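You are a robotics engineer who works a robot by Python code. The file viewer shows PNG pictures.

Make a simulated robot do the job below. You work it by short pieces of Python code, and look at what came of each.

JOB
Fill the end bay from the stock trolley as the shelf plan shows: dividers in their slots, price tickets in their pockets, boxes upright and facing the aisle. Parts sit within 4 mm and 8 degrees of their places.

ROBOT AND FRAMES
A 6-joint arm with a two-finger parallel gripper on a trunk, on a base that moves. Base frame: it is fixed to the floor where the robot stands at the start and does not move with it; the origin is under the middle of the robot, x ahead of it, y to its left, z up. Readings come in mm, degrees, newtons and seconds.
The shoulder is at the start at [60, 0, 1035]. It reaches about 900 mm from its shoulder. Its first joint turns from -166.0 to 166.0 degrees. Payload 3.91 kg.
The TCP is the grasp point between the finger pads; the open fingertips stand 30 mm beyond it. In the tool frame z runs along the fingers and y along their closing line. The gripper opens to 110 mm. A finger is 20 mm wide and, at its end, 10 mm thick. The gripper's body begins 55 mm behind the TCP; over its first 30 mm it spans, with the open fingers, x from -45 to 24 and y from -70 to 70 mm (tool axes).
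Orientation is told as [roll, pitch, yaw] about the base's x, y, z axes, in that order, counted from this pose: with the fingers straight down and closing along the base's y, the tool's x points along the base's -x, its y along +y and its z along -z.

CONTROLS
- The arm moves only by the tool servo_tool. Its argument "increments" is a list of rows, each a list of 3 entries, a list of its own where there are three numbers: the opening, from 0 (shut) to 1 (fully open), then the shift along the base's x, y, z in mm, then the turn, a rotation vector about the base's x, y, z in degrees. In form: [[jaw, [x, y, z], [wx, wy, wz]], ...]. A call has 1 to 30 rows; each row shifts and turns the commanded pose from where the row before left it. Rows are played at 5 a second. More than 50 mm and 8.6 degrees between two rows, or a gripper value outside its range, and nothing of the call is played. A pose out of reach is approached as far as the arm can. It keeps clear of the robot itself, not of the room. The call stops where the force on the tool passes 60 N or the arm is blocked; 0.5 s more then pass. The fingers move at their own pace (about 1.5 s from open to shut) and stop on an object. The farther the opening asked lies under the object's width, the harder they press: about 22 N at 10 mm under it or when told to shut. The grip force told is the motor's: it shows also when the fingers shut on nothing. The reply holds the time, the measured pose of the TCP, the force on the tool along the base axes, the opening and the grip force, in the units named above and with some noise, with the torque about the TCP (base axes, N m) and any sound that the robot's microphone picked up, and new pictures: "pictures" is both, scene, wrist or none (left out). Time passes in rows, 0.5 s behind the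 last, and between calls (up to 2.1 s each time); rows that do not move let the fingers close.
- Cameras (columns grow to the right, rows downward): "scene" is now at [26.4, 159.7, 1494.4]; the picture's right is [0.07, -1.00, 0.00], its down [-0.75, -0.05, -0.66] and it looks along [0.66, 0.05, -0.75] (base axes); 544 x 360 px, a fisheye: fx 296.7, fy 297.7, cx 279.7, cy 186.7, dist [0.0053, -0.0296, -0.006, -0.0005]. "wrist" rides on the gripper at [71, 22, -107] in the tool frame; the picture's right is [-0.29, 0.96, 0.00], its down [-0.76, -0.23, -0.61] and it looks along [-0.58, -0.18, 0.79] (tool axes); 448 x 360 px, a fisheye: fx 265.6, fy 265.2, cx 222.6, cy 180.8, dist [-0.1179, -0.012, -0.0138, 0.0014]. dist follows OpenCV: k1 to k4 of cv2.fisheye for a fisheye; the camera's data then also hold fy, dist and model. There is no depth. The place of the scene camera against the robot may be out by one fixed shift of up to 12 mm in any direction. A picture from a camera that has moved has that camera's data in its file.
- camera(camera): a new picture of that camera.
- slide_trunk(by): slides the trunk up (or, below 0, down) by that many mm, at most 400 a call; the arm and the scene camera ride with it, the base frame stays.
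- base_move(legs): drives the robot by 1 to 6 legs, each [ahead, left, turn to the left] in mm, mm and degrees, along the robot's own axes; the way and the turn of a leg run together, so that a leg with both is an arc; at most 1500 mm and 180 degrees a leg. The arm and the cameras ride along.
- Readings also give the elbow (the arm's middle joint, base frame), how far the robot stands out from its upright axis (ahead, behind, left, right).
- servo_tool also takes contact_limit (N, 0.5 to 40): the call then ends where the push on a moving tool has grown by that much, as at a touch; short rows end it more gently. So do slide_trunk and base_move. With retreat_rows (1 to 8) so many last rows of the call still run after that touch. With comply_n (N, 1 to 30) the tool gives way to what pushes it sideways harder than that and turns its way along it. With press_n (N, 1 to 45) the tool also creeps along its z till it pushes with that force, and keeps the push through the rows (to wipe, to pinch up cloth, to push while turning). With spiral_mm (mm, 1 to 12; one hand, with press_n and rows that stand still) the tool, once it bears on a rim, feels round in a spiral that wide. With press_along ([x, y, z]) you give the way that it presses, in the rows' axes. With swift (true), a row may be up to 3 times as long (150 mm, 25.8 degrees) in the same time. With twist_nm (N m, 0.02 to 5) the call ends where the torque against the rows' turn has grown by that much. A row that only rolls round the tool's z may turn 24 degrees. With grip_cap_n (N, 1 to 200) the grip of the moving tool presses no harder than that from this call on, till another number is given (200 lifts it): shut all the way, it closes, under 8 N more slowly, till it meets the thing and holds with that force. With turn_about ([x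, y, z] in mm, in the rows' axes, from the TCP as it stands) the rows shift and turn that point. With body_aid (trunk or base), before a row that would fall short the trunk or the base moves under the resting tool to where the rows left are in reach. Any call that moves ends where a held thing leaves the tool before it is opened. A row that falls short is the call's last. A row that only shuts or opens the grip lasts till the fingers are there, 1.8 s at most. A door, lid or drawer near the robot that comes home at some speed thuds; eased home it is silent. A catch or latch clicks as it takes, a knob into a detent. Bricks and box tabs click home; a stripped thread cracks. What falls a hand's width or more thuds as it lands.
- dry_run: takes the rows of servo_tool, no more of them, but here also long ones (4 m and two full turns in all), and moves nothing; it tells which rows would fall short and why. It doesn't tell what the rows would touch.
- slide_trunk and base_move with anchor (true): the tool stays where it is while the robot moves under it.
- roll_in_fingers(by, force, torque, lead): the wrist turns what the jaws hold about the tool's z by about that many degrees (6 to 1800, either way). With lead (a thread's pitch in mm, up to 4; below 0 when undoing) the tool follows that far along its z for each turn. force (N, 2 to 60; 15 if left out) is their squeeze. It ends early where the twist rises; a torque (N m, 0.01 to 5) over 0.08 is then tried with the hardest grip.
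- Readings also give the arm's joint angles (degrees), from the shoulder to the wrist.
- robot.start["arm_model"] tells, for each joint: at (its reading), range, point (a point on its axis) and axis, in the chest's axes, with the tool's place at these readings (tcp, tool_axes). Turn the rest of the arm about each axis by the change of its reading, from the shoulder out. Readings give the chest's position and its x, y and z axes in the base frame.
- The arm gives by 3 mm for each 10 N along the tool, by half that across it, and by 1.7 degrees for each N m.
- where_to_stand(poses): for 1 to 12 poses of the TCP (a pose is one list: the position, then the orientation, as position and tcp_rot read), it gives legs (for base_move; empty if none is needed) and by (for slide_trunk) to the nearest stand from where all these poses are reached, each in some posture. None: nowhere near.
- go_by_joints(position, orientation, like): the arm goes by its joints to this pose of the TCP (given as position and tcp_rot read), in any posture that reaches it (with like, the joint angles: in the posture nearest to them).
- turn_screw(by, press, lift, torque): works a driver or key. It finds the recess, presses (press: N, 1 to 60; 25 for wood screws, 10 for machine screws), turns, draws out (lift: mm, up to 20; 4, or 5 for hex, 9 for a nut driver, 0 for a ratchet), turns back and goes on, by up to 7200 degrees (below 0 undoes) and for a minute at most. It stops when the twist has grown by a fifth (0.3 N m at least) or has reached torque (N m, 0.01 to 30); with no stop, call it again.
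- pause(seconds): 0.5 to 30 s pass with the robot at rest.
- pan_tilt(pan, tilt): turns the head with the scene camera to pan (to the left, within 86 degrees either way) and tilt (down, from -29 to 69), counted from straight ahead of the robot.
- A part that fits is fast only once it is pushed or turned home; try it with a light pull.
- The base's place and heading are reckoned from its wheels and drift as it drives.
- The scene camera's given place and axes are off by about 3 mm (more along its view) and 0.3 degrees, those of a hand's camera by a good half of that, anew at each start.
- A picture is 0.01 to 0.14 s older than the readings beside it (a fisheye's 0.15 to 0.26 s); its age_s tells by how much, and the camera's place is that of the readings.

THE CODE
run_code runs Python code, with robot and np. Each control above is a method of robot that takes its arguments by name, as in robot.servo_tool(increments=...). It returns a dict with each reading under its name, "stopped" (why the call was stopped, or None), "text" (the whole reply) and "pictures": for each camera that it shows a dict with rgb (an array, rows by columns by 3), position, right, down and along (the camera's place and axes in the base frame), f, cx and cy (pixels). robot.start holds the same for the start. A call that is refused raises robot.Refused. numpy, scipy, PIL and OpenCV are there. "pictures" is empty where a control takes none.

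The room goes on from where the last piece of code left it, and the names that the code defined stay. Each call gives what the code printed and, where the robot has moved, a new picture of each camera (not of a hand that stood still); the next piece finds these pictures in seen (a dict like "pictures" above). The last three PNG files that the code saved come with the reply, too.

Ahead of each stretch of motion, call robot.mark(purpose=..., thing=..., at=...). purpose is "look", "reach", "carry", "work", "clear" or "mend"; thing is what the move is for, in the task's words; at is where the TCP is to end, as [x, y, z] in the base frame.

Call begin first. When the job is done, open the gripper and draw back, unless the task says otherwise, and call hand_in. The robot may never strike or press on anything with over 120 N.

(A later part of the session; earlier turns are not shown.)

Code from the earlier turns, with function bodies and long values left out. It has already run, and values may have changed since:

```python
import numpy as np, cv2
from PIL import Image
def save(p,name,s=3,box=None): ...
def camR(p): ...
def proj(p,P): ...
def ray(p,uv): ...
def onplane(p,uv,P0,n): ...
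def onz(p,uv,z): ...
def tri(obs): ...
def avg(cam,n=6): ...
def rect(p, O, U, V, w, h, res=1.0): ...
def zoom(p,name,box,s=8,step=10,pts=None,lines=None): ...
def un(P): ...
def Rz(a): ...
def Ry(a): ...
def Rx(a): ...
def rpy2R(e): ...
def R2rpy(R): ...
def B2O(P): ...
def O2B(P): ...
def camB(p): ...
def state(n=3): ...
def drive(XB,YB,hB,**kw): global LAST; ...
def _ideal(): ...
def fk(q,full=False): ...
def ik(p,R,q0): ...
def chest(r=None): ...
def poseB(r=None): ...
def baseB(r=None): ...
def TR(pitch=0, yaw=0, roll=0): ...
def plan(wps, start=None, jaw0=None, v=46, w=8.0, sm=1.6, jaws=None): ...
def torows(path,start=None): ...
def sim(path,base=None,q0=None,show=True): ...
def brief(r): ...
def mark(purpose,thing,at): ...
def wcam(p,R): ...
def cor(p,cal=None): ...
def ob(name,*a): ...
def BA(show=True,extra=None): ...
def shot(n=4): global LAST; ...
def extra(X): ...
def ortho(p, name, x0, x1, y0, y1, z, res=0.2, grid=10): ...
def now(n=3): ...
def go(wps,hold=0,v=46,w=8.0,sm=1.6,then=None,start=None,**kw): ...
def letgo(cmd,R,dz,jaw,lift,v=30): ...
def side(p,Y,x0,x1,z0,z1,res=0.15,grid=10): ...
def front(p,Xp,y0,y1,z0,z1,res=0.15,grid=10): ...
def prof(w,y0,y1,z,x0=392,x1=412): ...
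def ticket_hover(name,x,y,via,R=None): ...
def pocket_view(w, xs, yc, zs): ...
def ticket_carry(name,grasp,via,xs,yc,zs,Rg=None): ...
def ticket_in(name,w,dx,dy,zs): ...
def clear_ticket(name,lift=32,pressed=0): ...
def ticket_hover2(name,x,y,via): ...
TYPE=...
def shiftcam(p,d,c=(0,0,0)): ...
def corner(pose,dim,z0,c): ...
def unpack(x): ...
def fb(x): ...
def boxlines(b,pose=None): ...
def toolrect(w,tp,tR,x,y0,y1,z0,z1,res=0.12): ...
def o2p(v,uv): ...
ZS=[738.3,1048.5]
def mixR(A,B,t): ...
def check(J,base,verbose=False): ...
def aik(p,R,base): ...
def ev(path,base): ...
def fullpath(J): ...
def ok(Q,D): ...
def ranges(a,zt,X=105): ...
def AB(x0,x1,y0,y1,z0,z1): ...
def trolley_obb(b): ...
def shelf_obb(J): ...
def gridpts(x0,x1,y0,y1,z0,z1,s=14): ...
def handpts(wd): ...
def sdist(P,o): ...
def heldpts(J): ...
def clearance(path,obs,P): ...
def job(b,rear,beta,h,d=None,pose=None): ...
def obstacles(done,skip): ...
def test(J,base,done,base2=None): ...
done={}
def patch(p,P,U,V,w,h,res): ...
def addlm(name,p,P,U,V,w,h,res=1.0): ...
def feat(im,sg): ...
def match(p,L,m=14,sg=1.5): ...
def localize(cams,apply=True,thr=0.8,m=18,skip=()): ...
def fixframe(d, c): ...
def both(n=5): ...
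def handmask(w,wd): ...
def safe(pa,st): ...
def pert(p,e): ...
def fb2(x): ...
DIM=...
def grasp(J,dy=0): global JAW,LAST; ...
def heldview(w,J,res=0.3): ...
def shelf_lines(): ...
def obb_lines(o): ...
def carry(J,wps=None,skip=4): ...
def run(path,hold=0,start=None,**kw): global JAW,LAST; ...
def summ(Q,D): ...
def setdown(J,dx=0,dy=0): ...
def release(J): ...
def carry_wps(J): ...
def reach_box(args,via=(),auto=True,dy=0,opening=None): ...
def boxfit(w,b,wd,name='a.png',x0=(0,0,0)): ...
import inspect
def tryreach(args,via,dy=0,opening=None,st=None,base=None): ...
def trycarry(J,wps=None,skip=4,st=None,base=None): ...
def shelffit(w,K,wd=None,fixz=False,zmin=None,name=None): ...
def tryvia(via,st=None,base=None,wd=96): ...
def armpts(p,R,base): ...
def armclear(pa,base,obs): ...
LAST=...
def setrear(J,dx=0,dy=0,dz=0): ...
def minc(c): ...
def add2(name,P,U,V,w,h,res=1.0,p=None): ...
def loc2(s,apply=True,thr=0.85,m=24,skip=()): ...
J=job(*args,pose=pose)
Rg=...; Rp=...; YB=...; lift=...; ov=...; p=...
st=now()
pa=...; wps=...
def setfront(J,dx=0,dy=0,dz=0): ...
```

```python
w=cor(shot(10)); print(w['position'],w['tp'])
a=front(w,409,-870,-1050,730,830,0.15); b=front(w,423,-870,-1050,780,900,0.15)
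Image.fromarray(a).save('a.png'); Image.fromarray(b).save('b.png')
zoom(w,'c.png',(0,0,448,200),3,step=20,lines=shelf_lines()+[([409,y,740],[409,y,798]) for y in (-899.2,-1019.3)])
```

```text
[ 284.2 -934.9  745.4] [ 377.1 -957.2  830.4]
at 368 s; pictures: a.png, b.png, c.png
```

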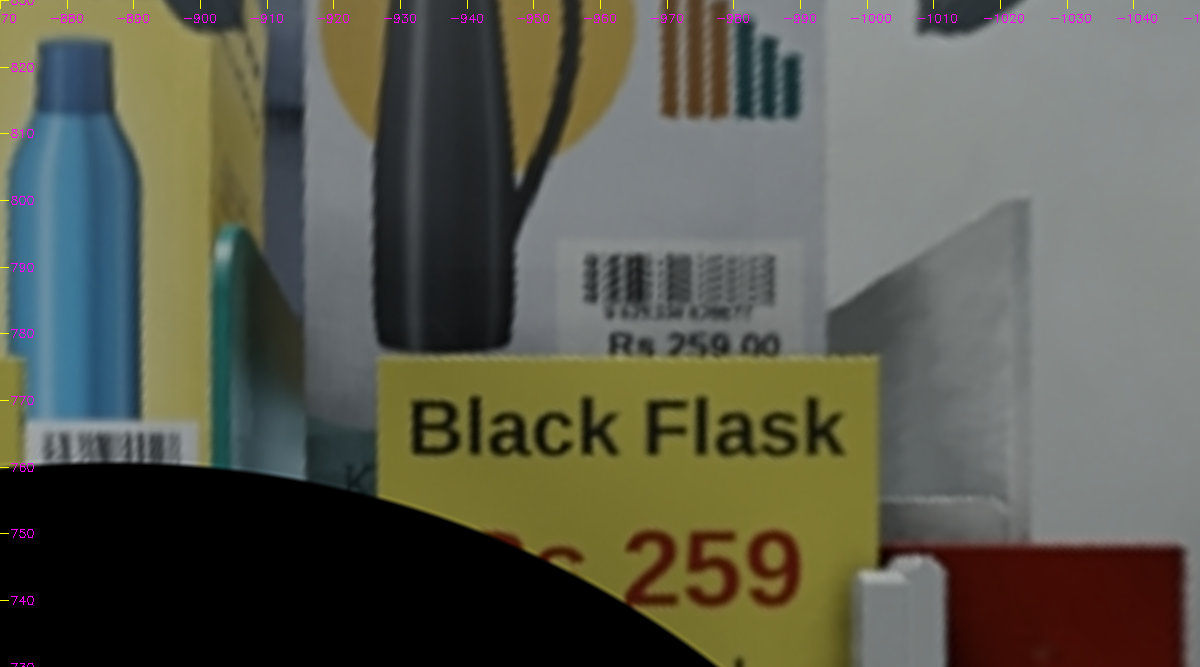

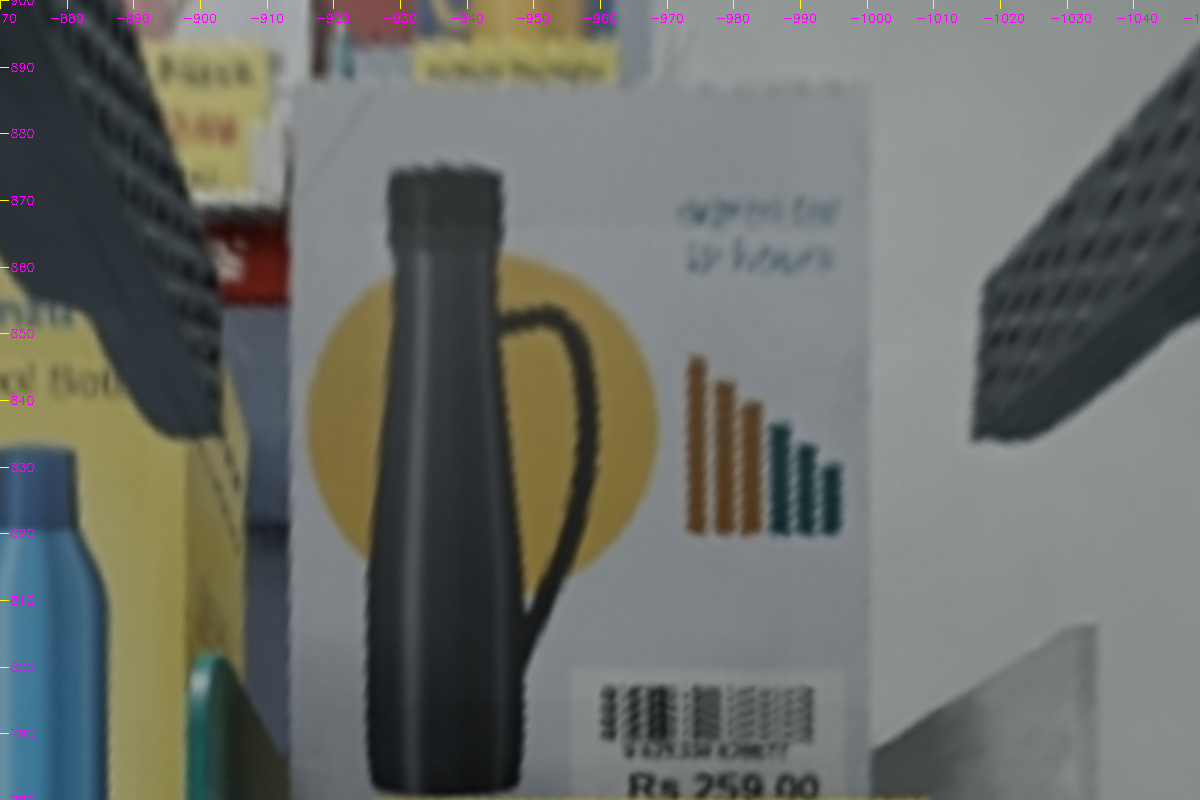

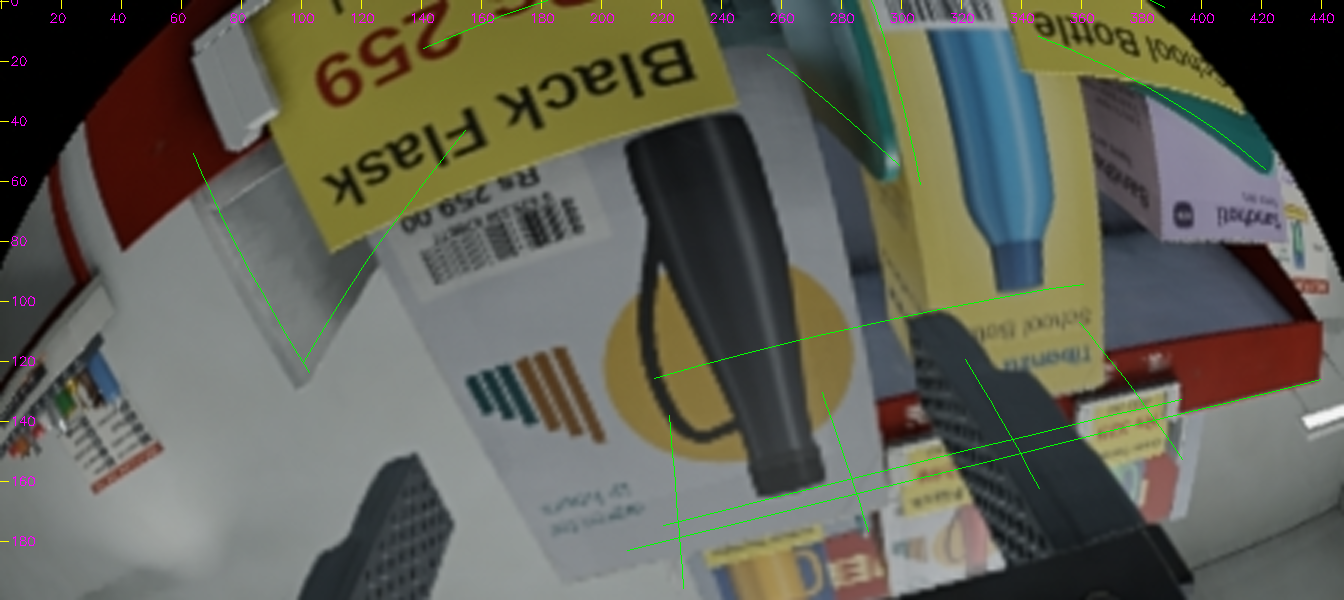

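```python
for b,n in (('B5','a.png'),('F1','b.png'),('B3','c.png')):
    K=done[b]; w=K['wr']; yl=K['p'][1]; print(b,w['position'],yl)
    a=front(w,609,round(yl)+90,round(yl)-90,1060,1125,0.15); c=front(w,623.8,round(yl)+90,round(yl)-90,1090,1130,0.15)
    Image.fromarray(np.vstack([c,a])).save(n)
```

```text
B5 [ 474.6 -696.9 1080. ] -719.6
F1 [ 480.6 -818.9 1064.5] -839.3
B3 [ 483.7 -938.7 1065.8] -959.2
at 368 s; pictures: a.png, b.png, c.png
```

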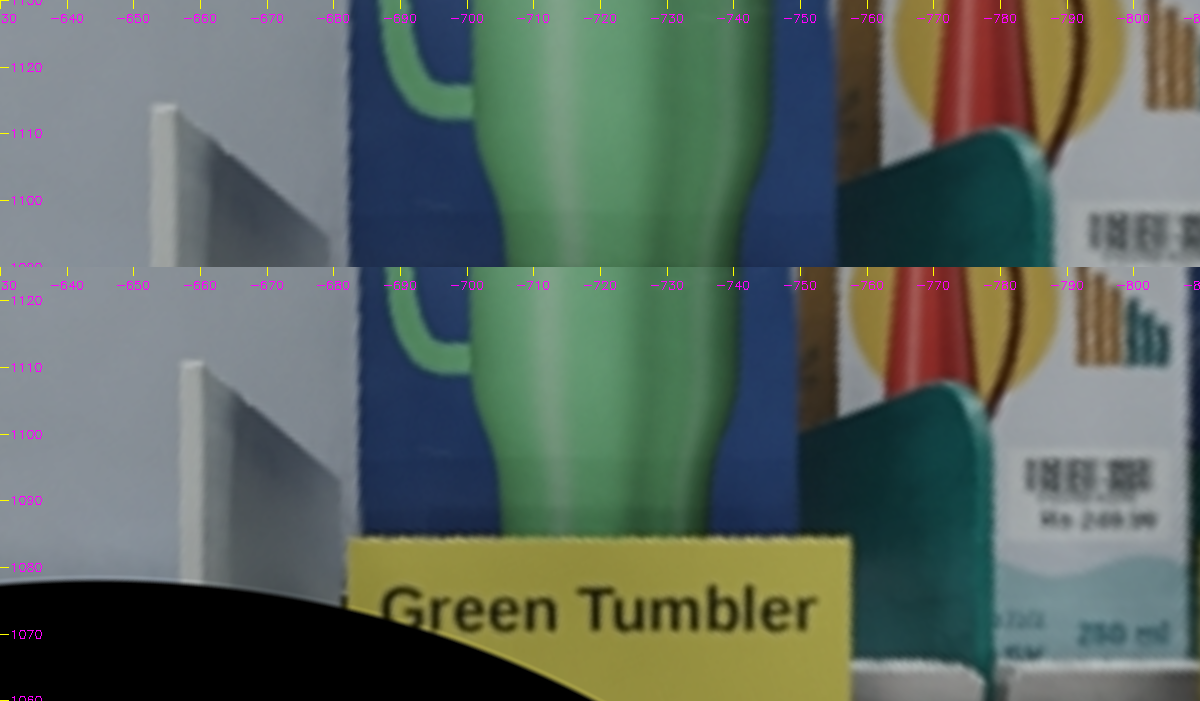

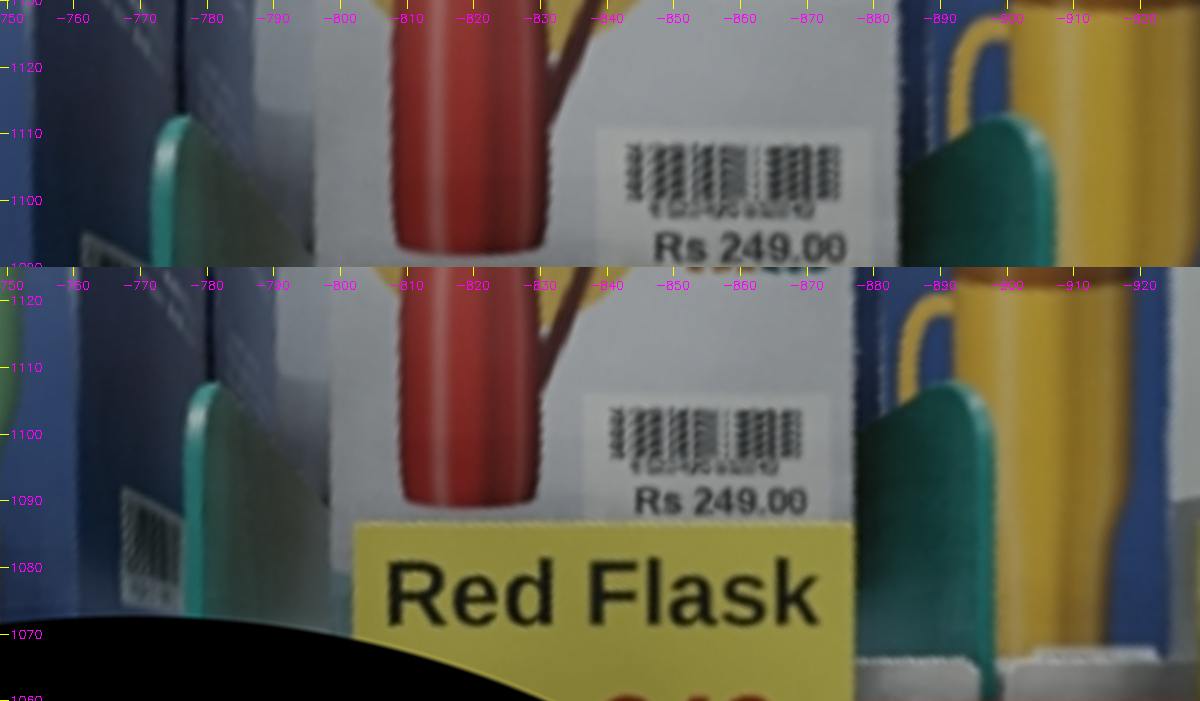

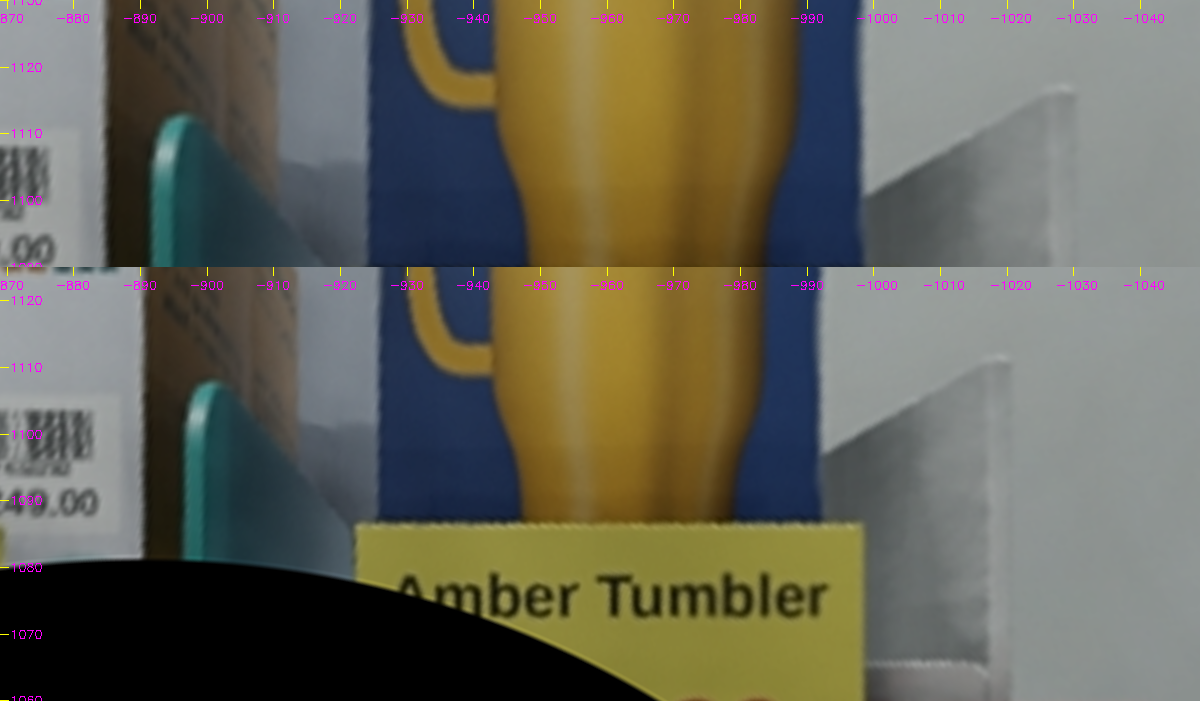

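```python
def strip(b):
    K=done[b]; w=K['wr']; yl=K['p'][1]; xf=K['p'][0]-K['d']; z=ZS[K['lv']]
    im=front(w,xf,yl+90,yl-90,z+35,z+85,0.15); u=lambda y:int(round((yl+90-y)/0.15)); v=int(25/0.15)
    for y in (yl+58.5,yl-58.5): cv2.drawMarker(im,(u(y),v),(255,0,0),cv2.MARKER_CROSS,10,1)
    for y in (yl+K['W']/2,yl-K['W']/2): cv2.line(im,(u(y),30),(u(y),60),(0,255,0),1)
    print(b,np.round(w['position']-[xf,yl,z],1)); return im
Image.fromarray(np.vstack([strip(b) for b in ('F2','B6','F4')])).save('a.png')
Image.fromarray(np.vstack([strip(b) for b in ('F6','F3','F5')])).save('b.png')
```

```text
F2 [-170.5   21.5   91.2]
B6 [-160.8   20.7   76.3]
F4 [-169.9   21.7   93.8]
F6 [-168.5   22.4   92.6]
F3 [-169.9   24.    99.5]
F5 [-166.4   21.4   90.1]
at 368 s; pictures: a.png, b.png
```

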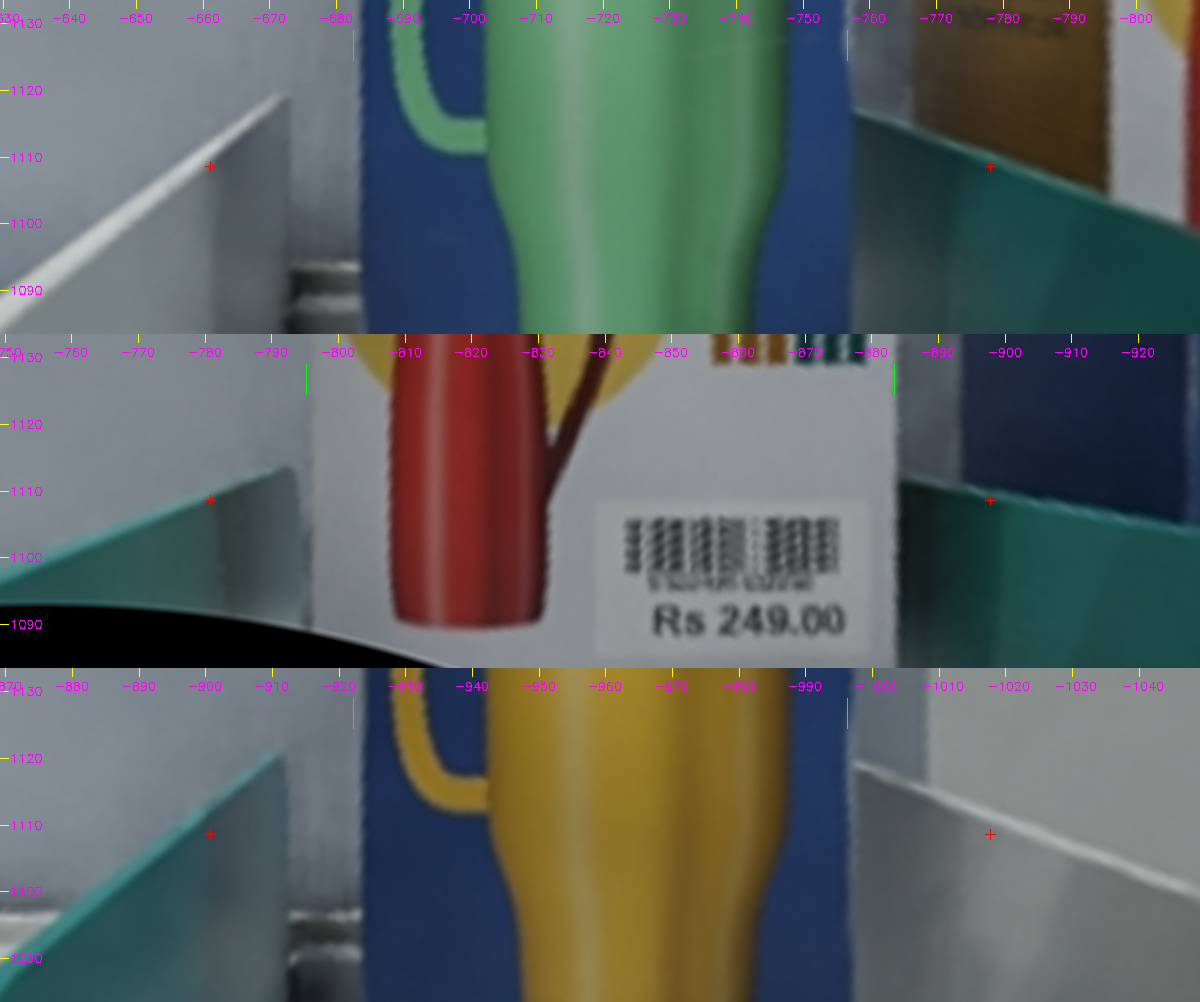

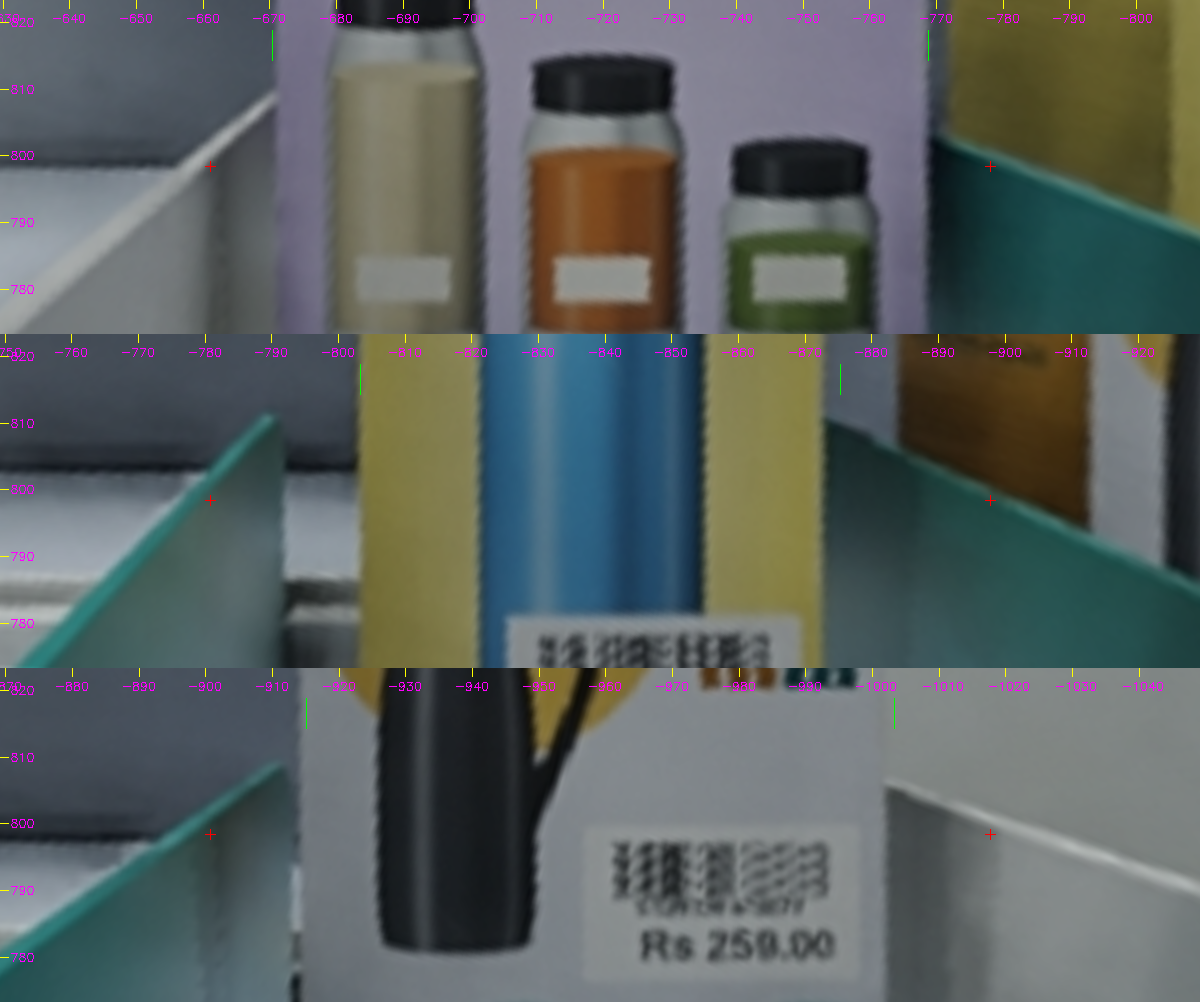

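```python
st=now(8); print(st[0]); R=st[1]; op=(J['W']+12)/110
gp=np.array([st[0][0]+52,st[0][1],st[0][2]]); mark('mend',J['name'],gp+[0,-5.5,0])
pa=plan([(gp-[16,0,0],R,op,20),(gp,R,op,10)],start=st,sm=0.8)
r=run(pa+[(gp,R,0)]*2,start=st); w=cor(shot(5)); print(w['tp'])
Image.fromarray(np.hstack([heldview(J['wo'],J),heldview(w,J)])).save('b.png')
if abs(r['grip_width']-87.7)<1.5:
    pa=plan([(gp+[0,0,3],R,0,3),(gp+[0.5,-5.5,3],R,0,3),(gp+[0.5,-5.5,-5],R,0,3)],start=(gp,R),sm=0.6)
    r=run(pa[:4],start=(gp,R)); r=run(pa[4:],start=pa[3][:2],contact_limit=5); w=cor(shot(5)); print(w['tp'],len(pa))
    J['press']=0 if r['stopped'] else max(0,w['tp'][2]-(gp[2]-5)); print(J['press'])
    if abs(w['tp'][2]-gp[2])<3.5:
        release(J); w=cor(shot(8)); print(w['position'])
        Image.fromarray(np.vstack([front(w,423.8,-870,-1050,780,820,0.15),front(w,409,-870,-1050,750,815,0.15)])).save('c.png')
```

```text
[ 377.1 -957.2  830.4]
stop: None | p [ 429.  -957.1  830.8] rpy [ 179.1  -81.6 -178.8] | F [-0.3 -0.4  0.2] w 87.9 gf 22.3 | q [  84.9   81.9   31.3   99.6   88.8 -113.5] base [ 110.7 -303.2   -0.1  880.9] {}
[ 428.6 -956.6  830. ]
stop: None | p [ 430.4 -961.4  831.3] rpy [ 180.   -81.7 -179.6] | F [ 0.1 -0.9 -2.7] w 87.9 gf 22.0 | q [  84.8   82.8   29.    99.5   88.5 -112.3] base [ 110.7 -303.2   -0.1  880.9] {}
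stop: stopped in row 3: the force on the tool changed by as much as was asked; the commanded pose now lies on the row's line, as far along as the tool got | p [ 429.6 -962.3  831.2] rpy [ 179.5  -81.6 -179.3] | F [ 0.1  0.  -0.6] w 87.9 gf 22.0 | q [  84.8   82.9   28.9   99.7   88.5 -112.4] base [ 110.7 -303.2   -0.1  880.9] {}
[ 429.3 -962.   830.5] 7
0
stop: None | p [ 377.8 -961.   830. ] rpy [ 179.1  -81.7 -178.9] | F [-0.1 -0.   0.5] w 100.1 gf 0.1 | q [  89.4   82.3   30.4   97.9   92.8 -112.5] base [ 110.7 -303.2   -0.1  880.9] {}
[ 283.3 -938.8  745.8]
at 374 s; pictures: scene, wrist, b.png, a.png, c.png
```

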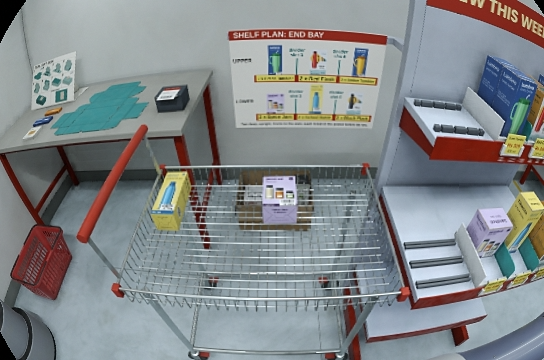

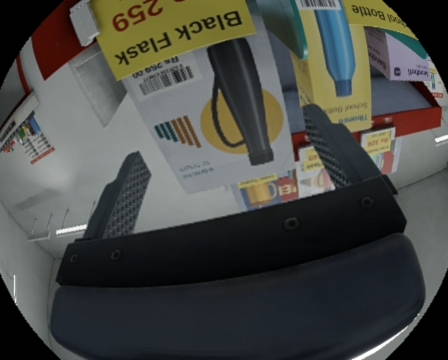

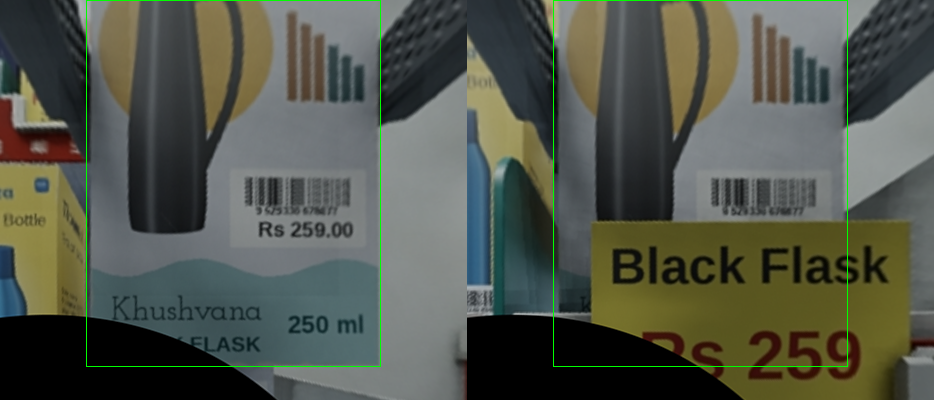

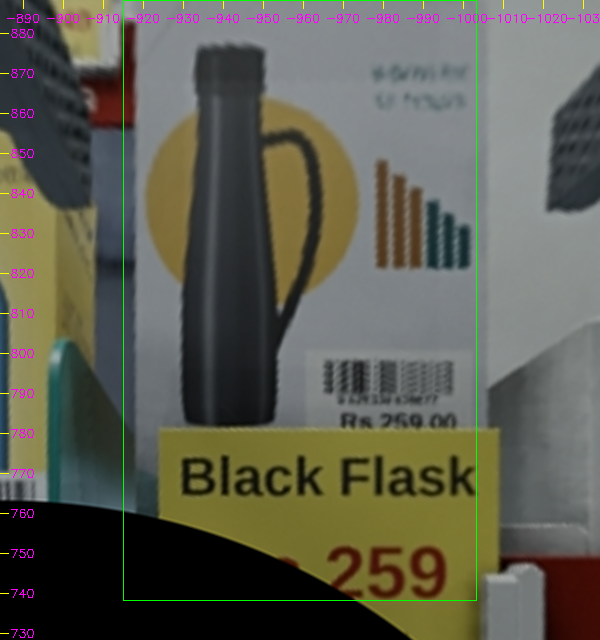

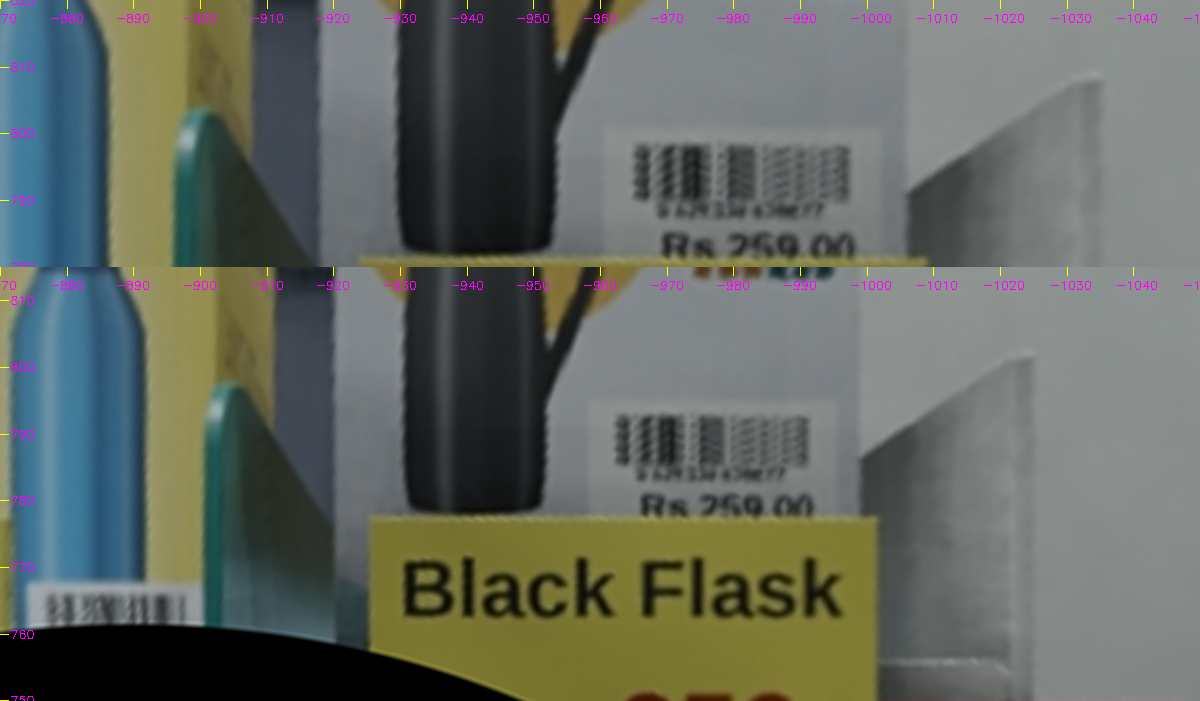

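```python
for beta in (-12,-15,-18):
  K=job('B1',0,beta,100)
  for y in (-160,-175,-190):
    bl=[108,y,0,880]; print(beta,y,[round(aik(P,R_,bl)[1]) for P,R_ in ((K['g']+[0,0,48],K['Rg']),(K['g'],K['Rg']),(K['over'],K['Rp']),(K['p'],K['Rp']),(K['p']-[52,0,0],K['Rp']))],np.round(aik(K['p'],K['Rp'],bl)[0]))
K=job('B1',0,-15,100); print(clearance([(K['p'],K['Rp'],0)]*2,obstacles(done,'B1'),handpts(84)),clearance([(K['g'],K['Rg'],0),(K['g']+[0,0,48],K['Rg'],0)],obstacles(done,'B1'),handpts(80)),K['g'])
s,w=both(6)
zoom(s,'a.png',(60,100,220,260),6,step=20,lines=[([440,y,z],[890,y,z]) for y,z in ((246,910),(275,910),(260.5,925))])
```

```text
-12 -160 [669, 663, 682, 688, 685] [  85.   90.   14.  103.   88. -105.]
-12 -175 [677, 671, 667, 673, 670] [  85.   86.   24.  103.   89. -110.]
-12 -190 [685, 679, 652, 658, 656] [  85.   82.   31.  103.   90. -114.]
-15 -160 [660, 654, 683, 689, 687] [  85.   92.   12.  106.   89. -105.]
-15 -175 [668, 662, 668, 675, 672] [  85.   87.   23.  106.   90. -110.]
-15 -190 [676, 670, 653, 660, 657] [  84.   84.   30.  106.   91. -115.]
-18 -160 [651, 645, 683, 691, 688] [  84.   94.   11.  109.   89. -105.]
-18 -175 [659, 653, 668, 676, 673] [  84.   89.   22.  109.   91. -111.]
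-18 -190 [667, 661, 653, 662, 659] [  84.   85.   29.  109.   93. -115.]
{} {'tr_l': '4@0', 'handle': '1@1'} [773.7 183.2 743.3]
at 374 s; pictures: a.png
```

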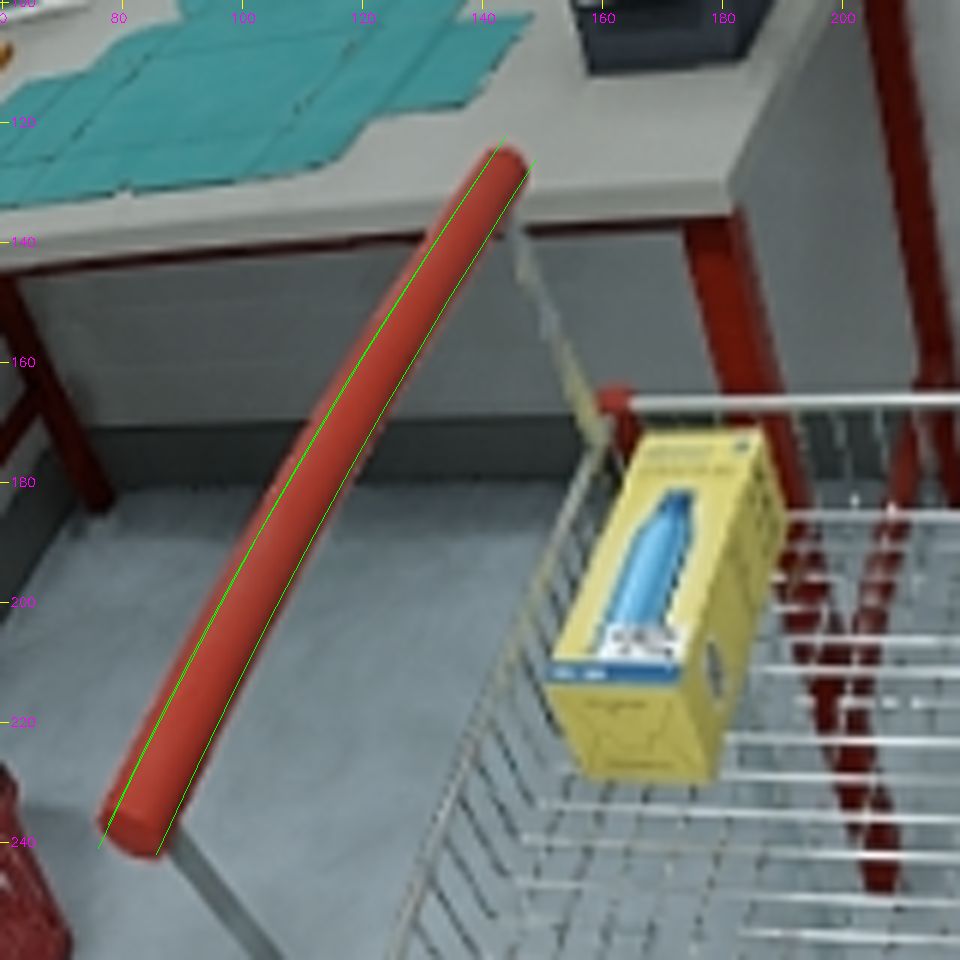

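```python
Sprev=s; b0=baseB(); YA=-181; dY=YA-b0[1]
args=('B1',0,-15,100); Jt=job(*args); op=80/110; hv=Jt['g']+[0,-42,56]; e=hv+[b0[0]-108,-dY,0]
via=[((372,-925,850),TR(94),op),((405,-650,900),TR(56),op,42),((520,-380,880),TR(26),op,42),(e+[-40,-55,16],Jt['Rg'],op),(e,Jt['Rg'],op,34)]
st=now(); pa=tryvia(via,st); ac=armclear(pa,b0,obstacles(done,None)); print(ac); Q,D=ev(pa,b0)
if Q[:,1].min()>-5 and minc(clearance(pa,obstacles(done,None),handpts(100)))>=10 and minc(ac)>15 and safe(pa,st):
    mark('reach',Jt['name'],Jt['g']); r=run(pa,start=st)
    if not r['stopped']:
        r=drive(108,YA,0); brief(r); print(r['text'].split('clock:')[0])
        s,w=both(8); loc2(s,skip=('B1',)); s,w=both(5); pose,q=boxfit(w,'B1',LAST['grip_width'],'c.png'); print(w['tp'],pose,baseB())
        zoom(s,'a.png',(110,70,290,260),6,step=20,lines=[([440,y,z],[890,y,z]) for y,z in ((246,910),(275,910))])
```

```text
28 D 307..652 J2min 1 J4max 119 J5 97 J6 36..93 J7 126 step 19 {'sB2': '14@2'}
{}
stop: None | p [779.4  16.9 799.6] rpy [  0.2 -15.1   0.2] | F [ 0.3 -0.4 -0.1] w 79.8 gf 0.1 | q [-30.   63.6  33.4  -7.7  69.8  31.8] base [ 110.7 -303.2   -0.1  881.1] {}
leg [ -2.8 122.2] 0.13803164040348292
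stop: None | p [774.2 142.5 798.4] rpy [  0.1 -15.    0.4] | F [-0.3 -0.1 -0.5] w 79.8 gf 0.0 | q [-30.1  63.8  33.   -7.8  70.1  31.7] base [ 108.  -182.3    0.3  880.9] {}

fix [0.22, 1.5, -0.01, 0.0, 0.0, -0.0, -0.43] n 9 rms px 0.31
   [('plan0', [0.0, -1.9, 0.3], 0.96), ('plan1', [0.0, -1.9, -0.2], 0.97), ('plan2', [0.0, -2.1, 0.6], 0.96), ('plan3', [0.0, -2.1, 0.2], 0.96), ('capFL', [-0.8, -0.6, 0.0], 0.93), ('rackF', [0.8, -2.0, 0.0], 0.96), ('strips', [0.2, -1.0, 0.0], 0.97), ('spicetop', [0.5, -4.4, 0.0], 0.96), ('fasc', [-0.0, 1.8, 0.1], 0.96)]
B1 offset [5.3, -1.7, -0.28] ncc 0.903 seen 0.56
[776.  142.8 799.7] [773.  181.5  -0.2] [ 108.2 -180.8    0.3  880.9]
at 382 s; pictures: scene, wrist, c.png, a.png
```

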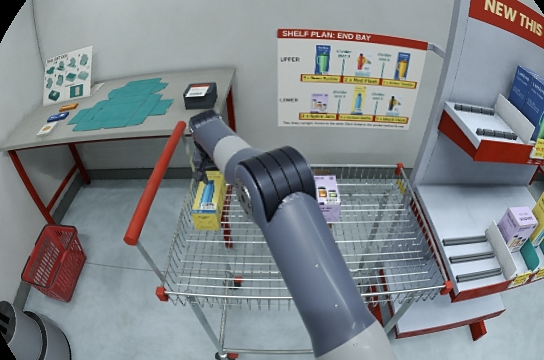

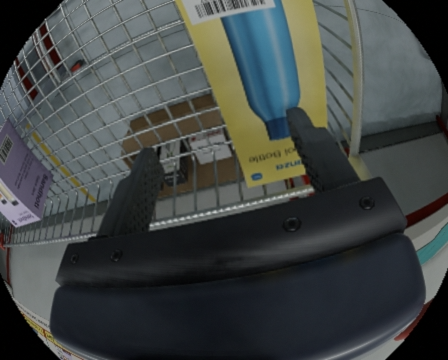

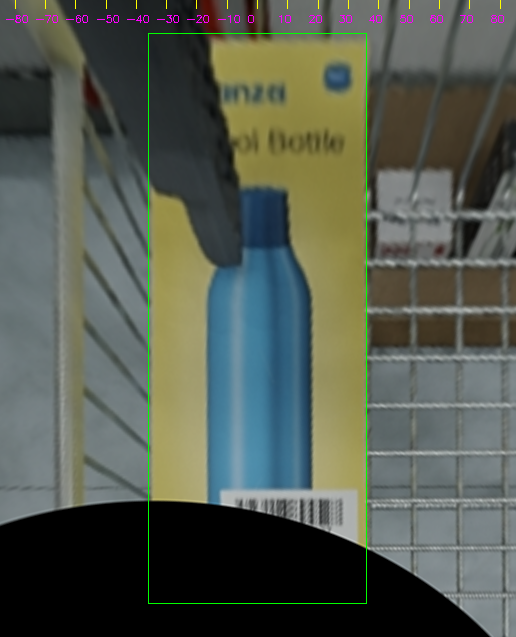

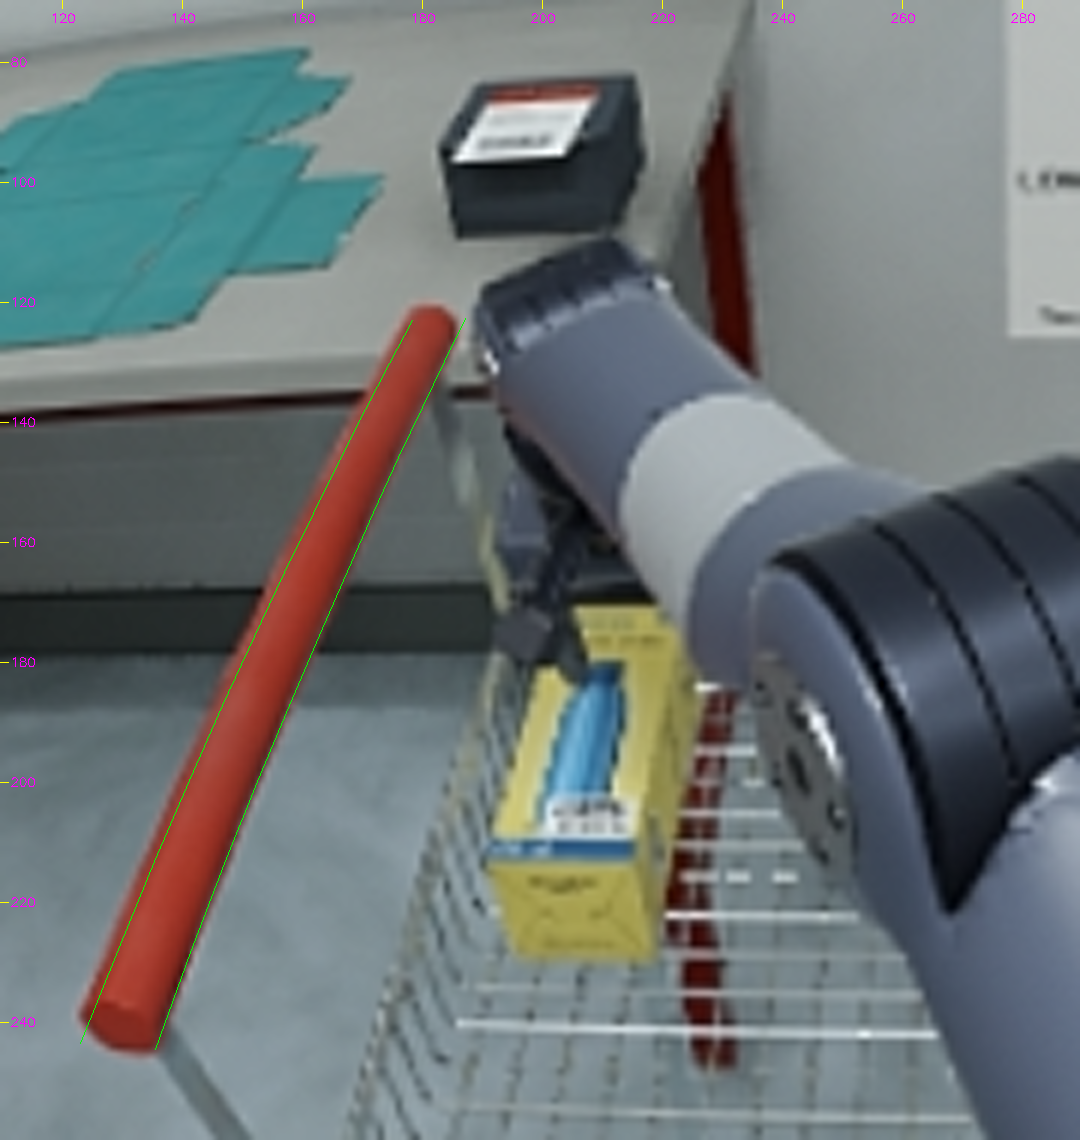

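```python
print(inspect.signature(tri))
try: print('handle end',tri([(s,(129.3,240.5)),(Sprev,(83.2,238.3))]))
except Exception as ex: print('tri',ex)
tp=TYPE['B1']; DIM[tp]=np.array([70.4,188,68.5])
J=job('B1',0,-15,100,pose=np.array([770.7,181.5,-0.1])); J['open']=80/110; J['w']=w; g=J['g']; print(g)
st=now(); pa=plan([(g+[0,-6,46],J['Rg'],J['open'],14),(g+[0,0,43],J['Rg'],J['open'],7)],start=st,sm=0.8)
print(clearance(pa,obstacles(done,None),handpts(80)))
r=run(pa,start=st,contact_limit=6)
if not r['stopped']:
    w=cor(shot(5)); print(w['tp']); pose,q=boxfit(w,'B1',80,'c.png',x0=(4,-1.5,0)); print(pose)
    if abs(pose[1]-w['tp'][1])<3:
        st=(w['tp'],w['tR']); g[1]=pose[1]-0.3
        pa=plan([(g+[0,0,38],J['Rg'],J['open'],5),(g,None,None,5)],start=st,sm=0.8); r=run(pa,start=st,contact_limit=6)
        if not r['stopped']:
            LAST=robot.servo_tool(increments=[[0,[0,0,0],[0,0,0]]]*2); JAW=0; brief(LAST); print(LAST.get('mean force')); J['wg']=cor(shot(4)); print(J['wg']['tp'])
            Image.fromarray(heldview(J['wg'],J)).save('a.png')
```

```text
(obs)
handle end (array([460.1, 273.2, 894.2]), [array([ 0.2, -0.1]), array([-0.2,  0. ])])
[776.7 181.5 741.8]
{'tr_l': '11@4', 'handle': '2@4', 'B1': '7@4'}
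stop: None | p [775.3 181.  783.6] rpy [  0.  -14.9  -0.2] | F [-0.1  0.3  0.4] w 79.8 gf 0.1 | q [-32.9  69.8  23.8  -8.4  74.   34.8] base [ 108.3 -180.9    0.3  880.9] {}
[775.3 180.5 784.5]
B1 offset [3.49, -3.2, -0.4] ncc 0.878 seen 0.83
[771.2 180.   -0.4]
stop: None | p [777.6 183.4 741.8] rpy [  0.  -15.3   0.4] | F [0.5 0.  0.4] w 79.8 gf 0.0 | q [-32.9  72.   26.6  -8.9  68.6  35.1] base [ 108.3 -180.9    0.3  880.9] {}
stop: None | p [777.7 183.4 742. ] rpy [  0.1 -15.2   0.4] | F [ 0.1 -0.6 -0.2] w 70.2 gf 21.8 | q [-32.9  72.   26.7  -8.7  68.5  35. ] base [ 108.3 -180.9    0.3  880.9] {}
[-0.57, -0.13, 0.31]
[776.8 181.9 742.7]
at 388 s; pictures: scene, wrist, c.png, a.png
```

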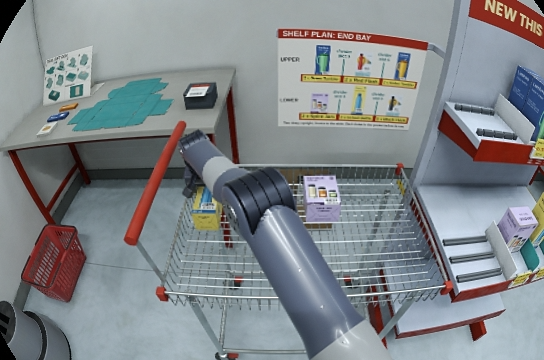

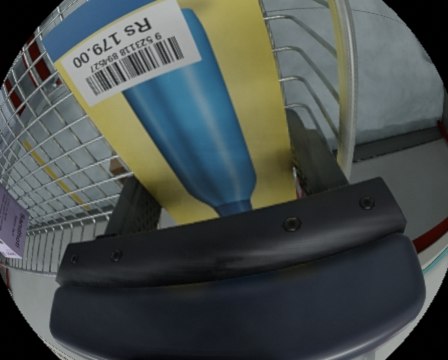

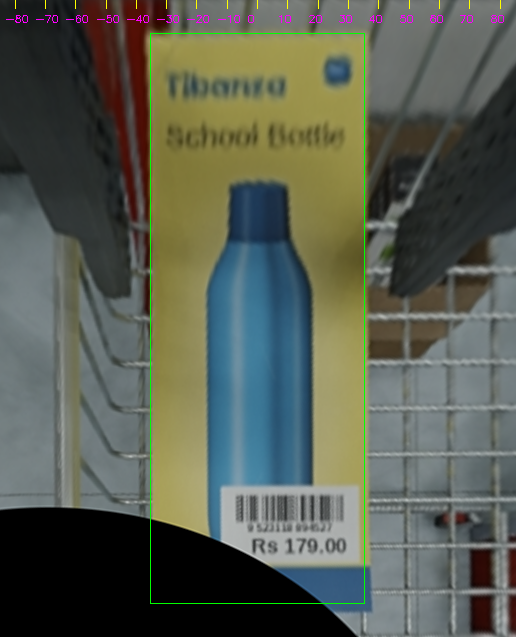

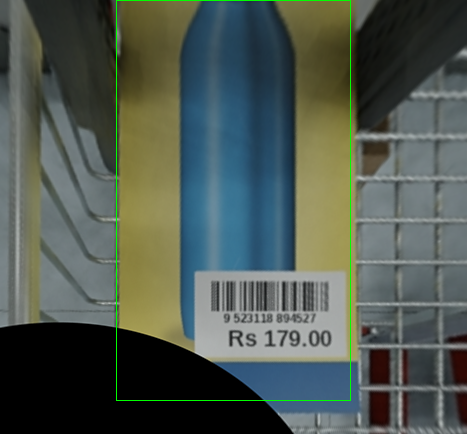

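```python
g,p,ov,Rg,Rp=J['g'],J['p'],J['over']+[0,0,2],J['Rg'],J['Rp']; J['over']=ov
wps=[(g+[-3,-8,28],None,0,22),(g+[-20,-55,104],None),((520,-280,900),mixR(Rg,Rp,0.1)),((425,-540,ov[2]+20),mixR(Rg,Rp,0.68),0,42),((404,-720,ov[2]+8),Rp,0,42),((408,p[1]+14,ov[2]+3),Rp),(ov,Rp,0,25)]
pa=trycarry(J,wps,skip=1); ac=armclear(pa[3:],baseB(),obstacles(done,J['b'])); print(ac); Q,D=ev(pa,baseB())
if Q[:,1].min()>-5 and len(pa)<=30 and minc(clearance(pa[2:],obstacles(done,'B1'),heldpts(J)))>=10 and minc(clearance(pa[2:],obstacles(done,'B1'),handpts(72)))>=10: r=carry(J,wps)
```

```text
30 D 320..664 J2min 0 J4max 116 J5 106 J6 40..95 J7 131 step 23 hand {'handle': '14@0'} box {'sF3': '14@28'}
{}
30 D 320..664 J2min 0 J4max 116 J5 106 J6 40..95 J7 131 step 23 hand {} box {'sF3': '14@25'}
stop: None | p [ 420.3 -839.8  914.9] rpy [ 179.1  -75.2 -178.9] | F [ 0.3  0.4 -1.8] w 70.2 gf 21.8 | q [  85.2   76.6   31.1  105.5   89.9 -108.1] base [ 108.3 -180.9    0.3  880.8] {}
tp [ 420.9 -841.   915. ] want [ 421.8 -839.3  916.3]
at 395 s; pictures: scene, wrist, a.png, b.png
```

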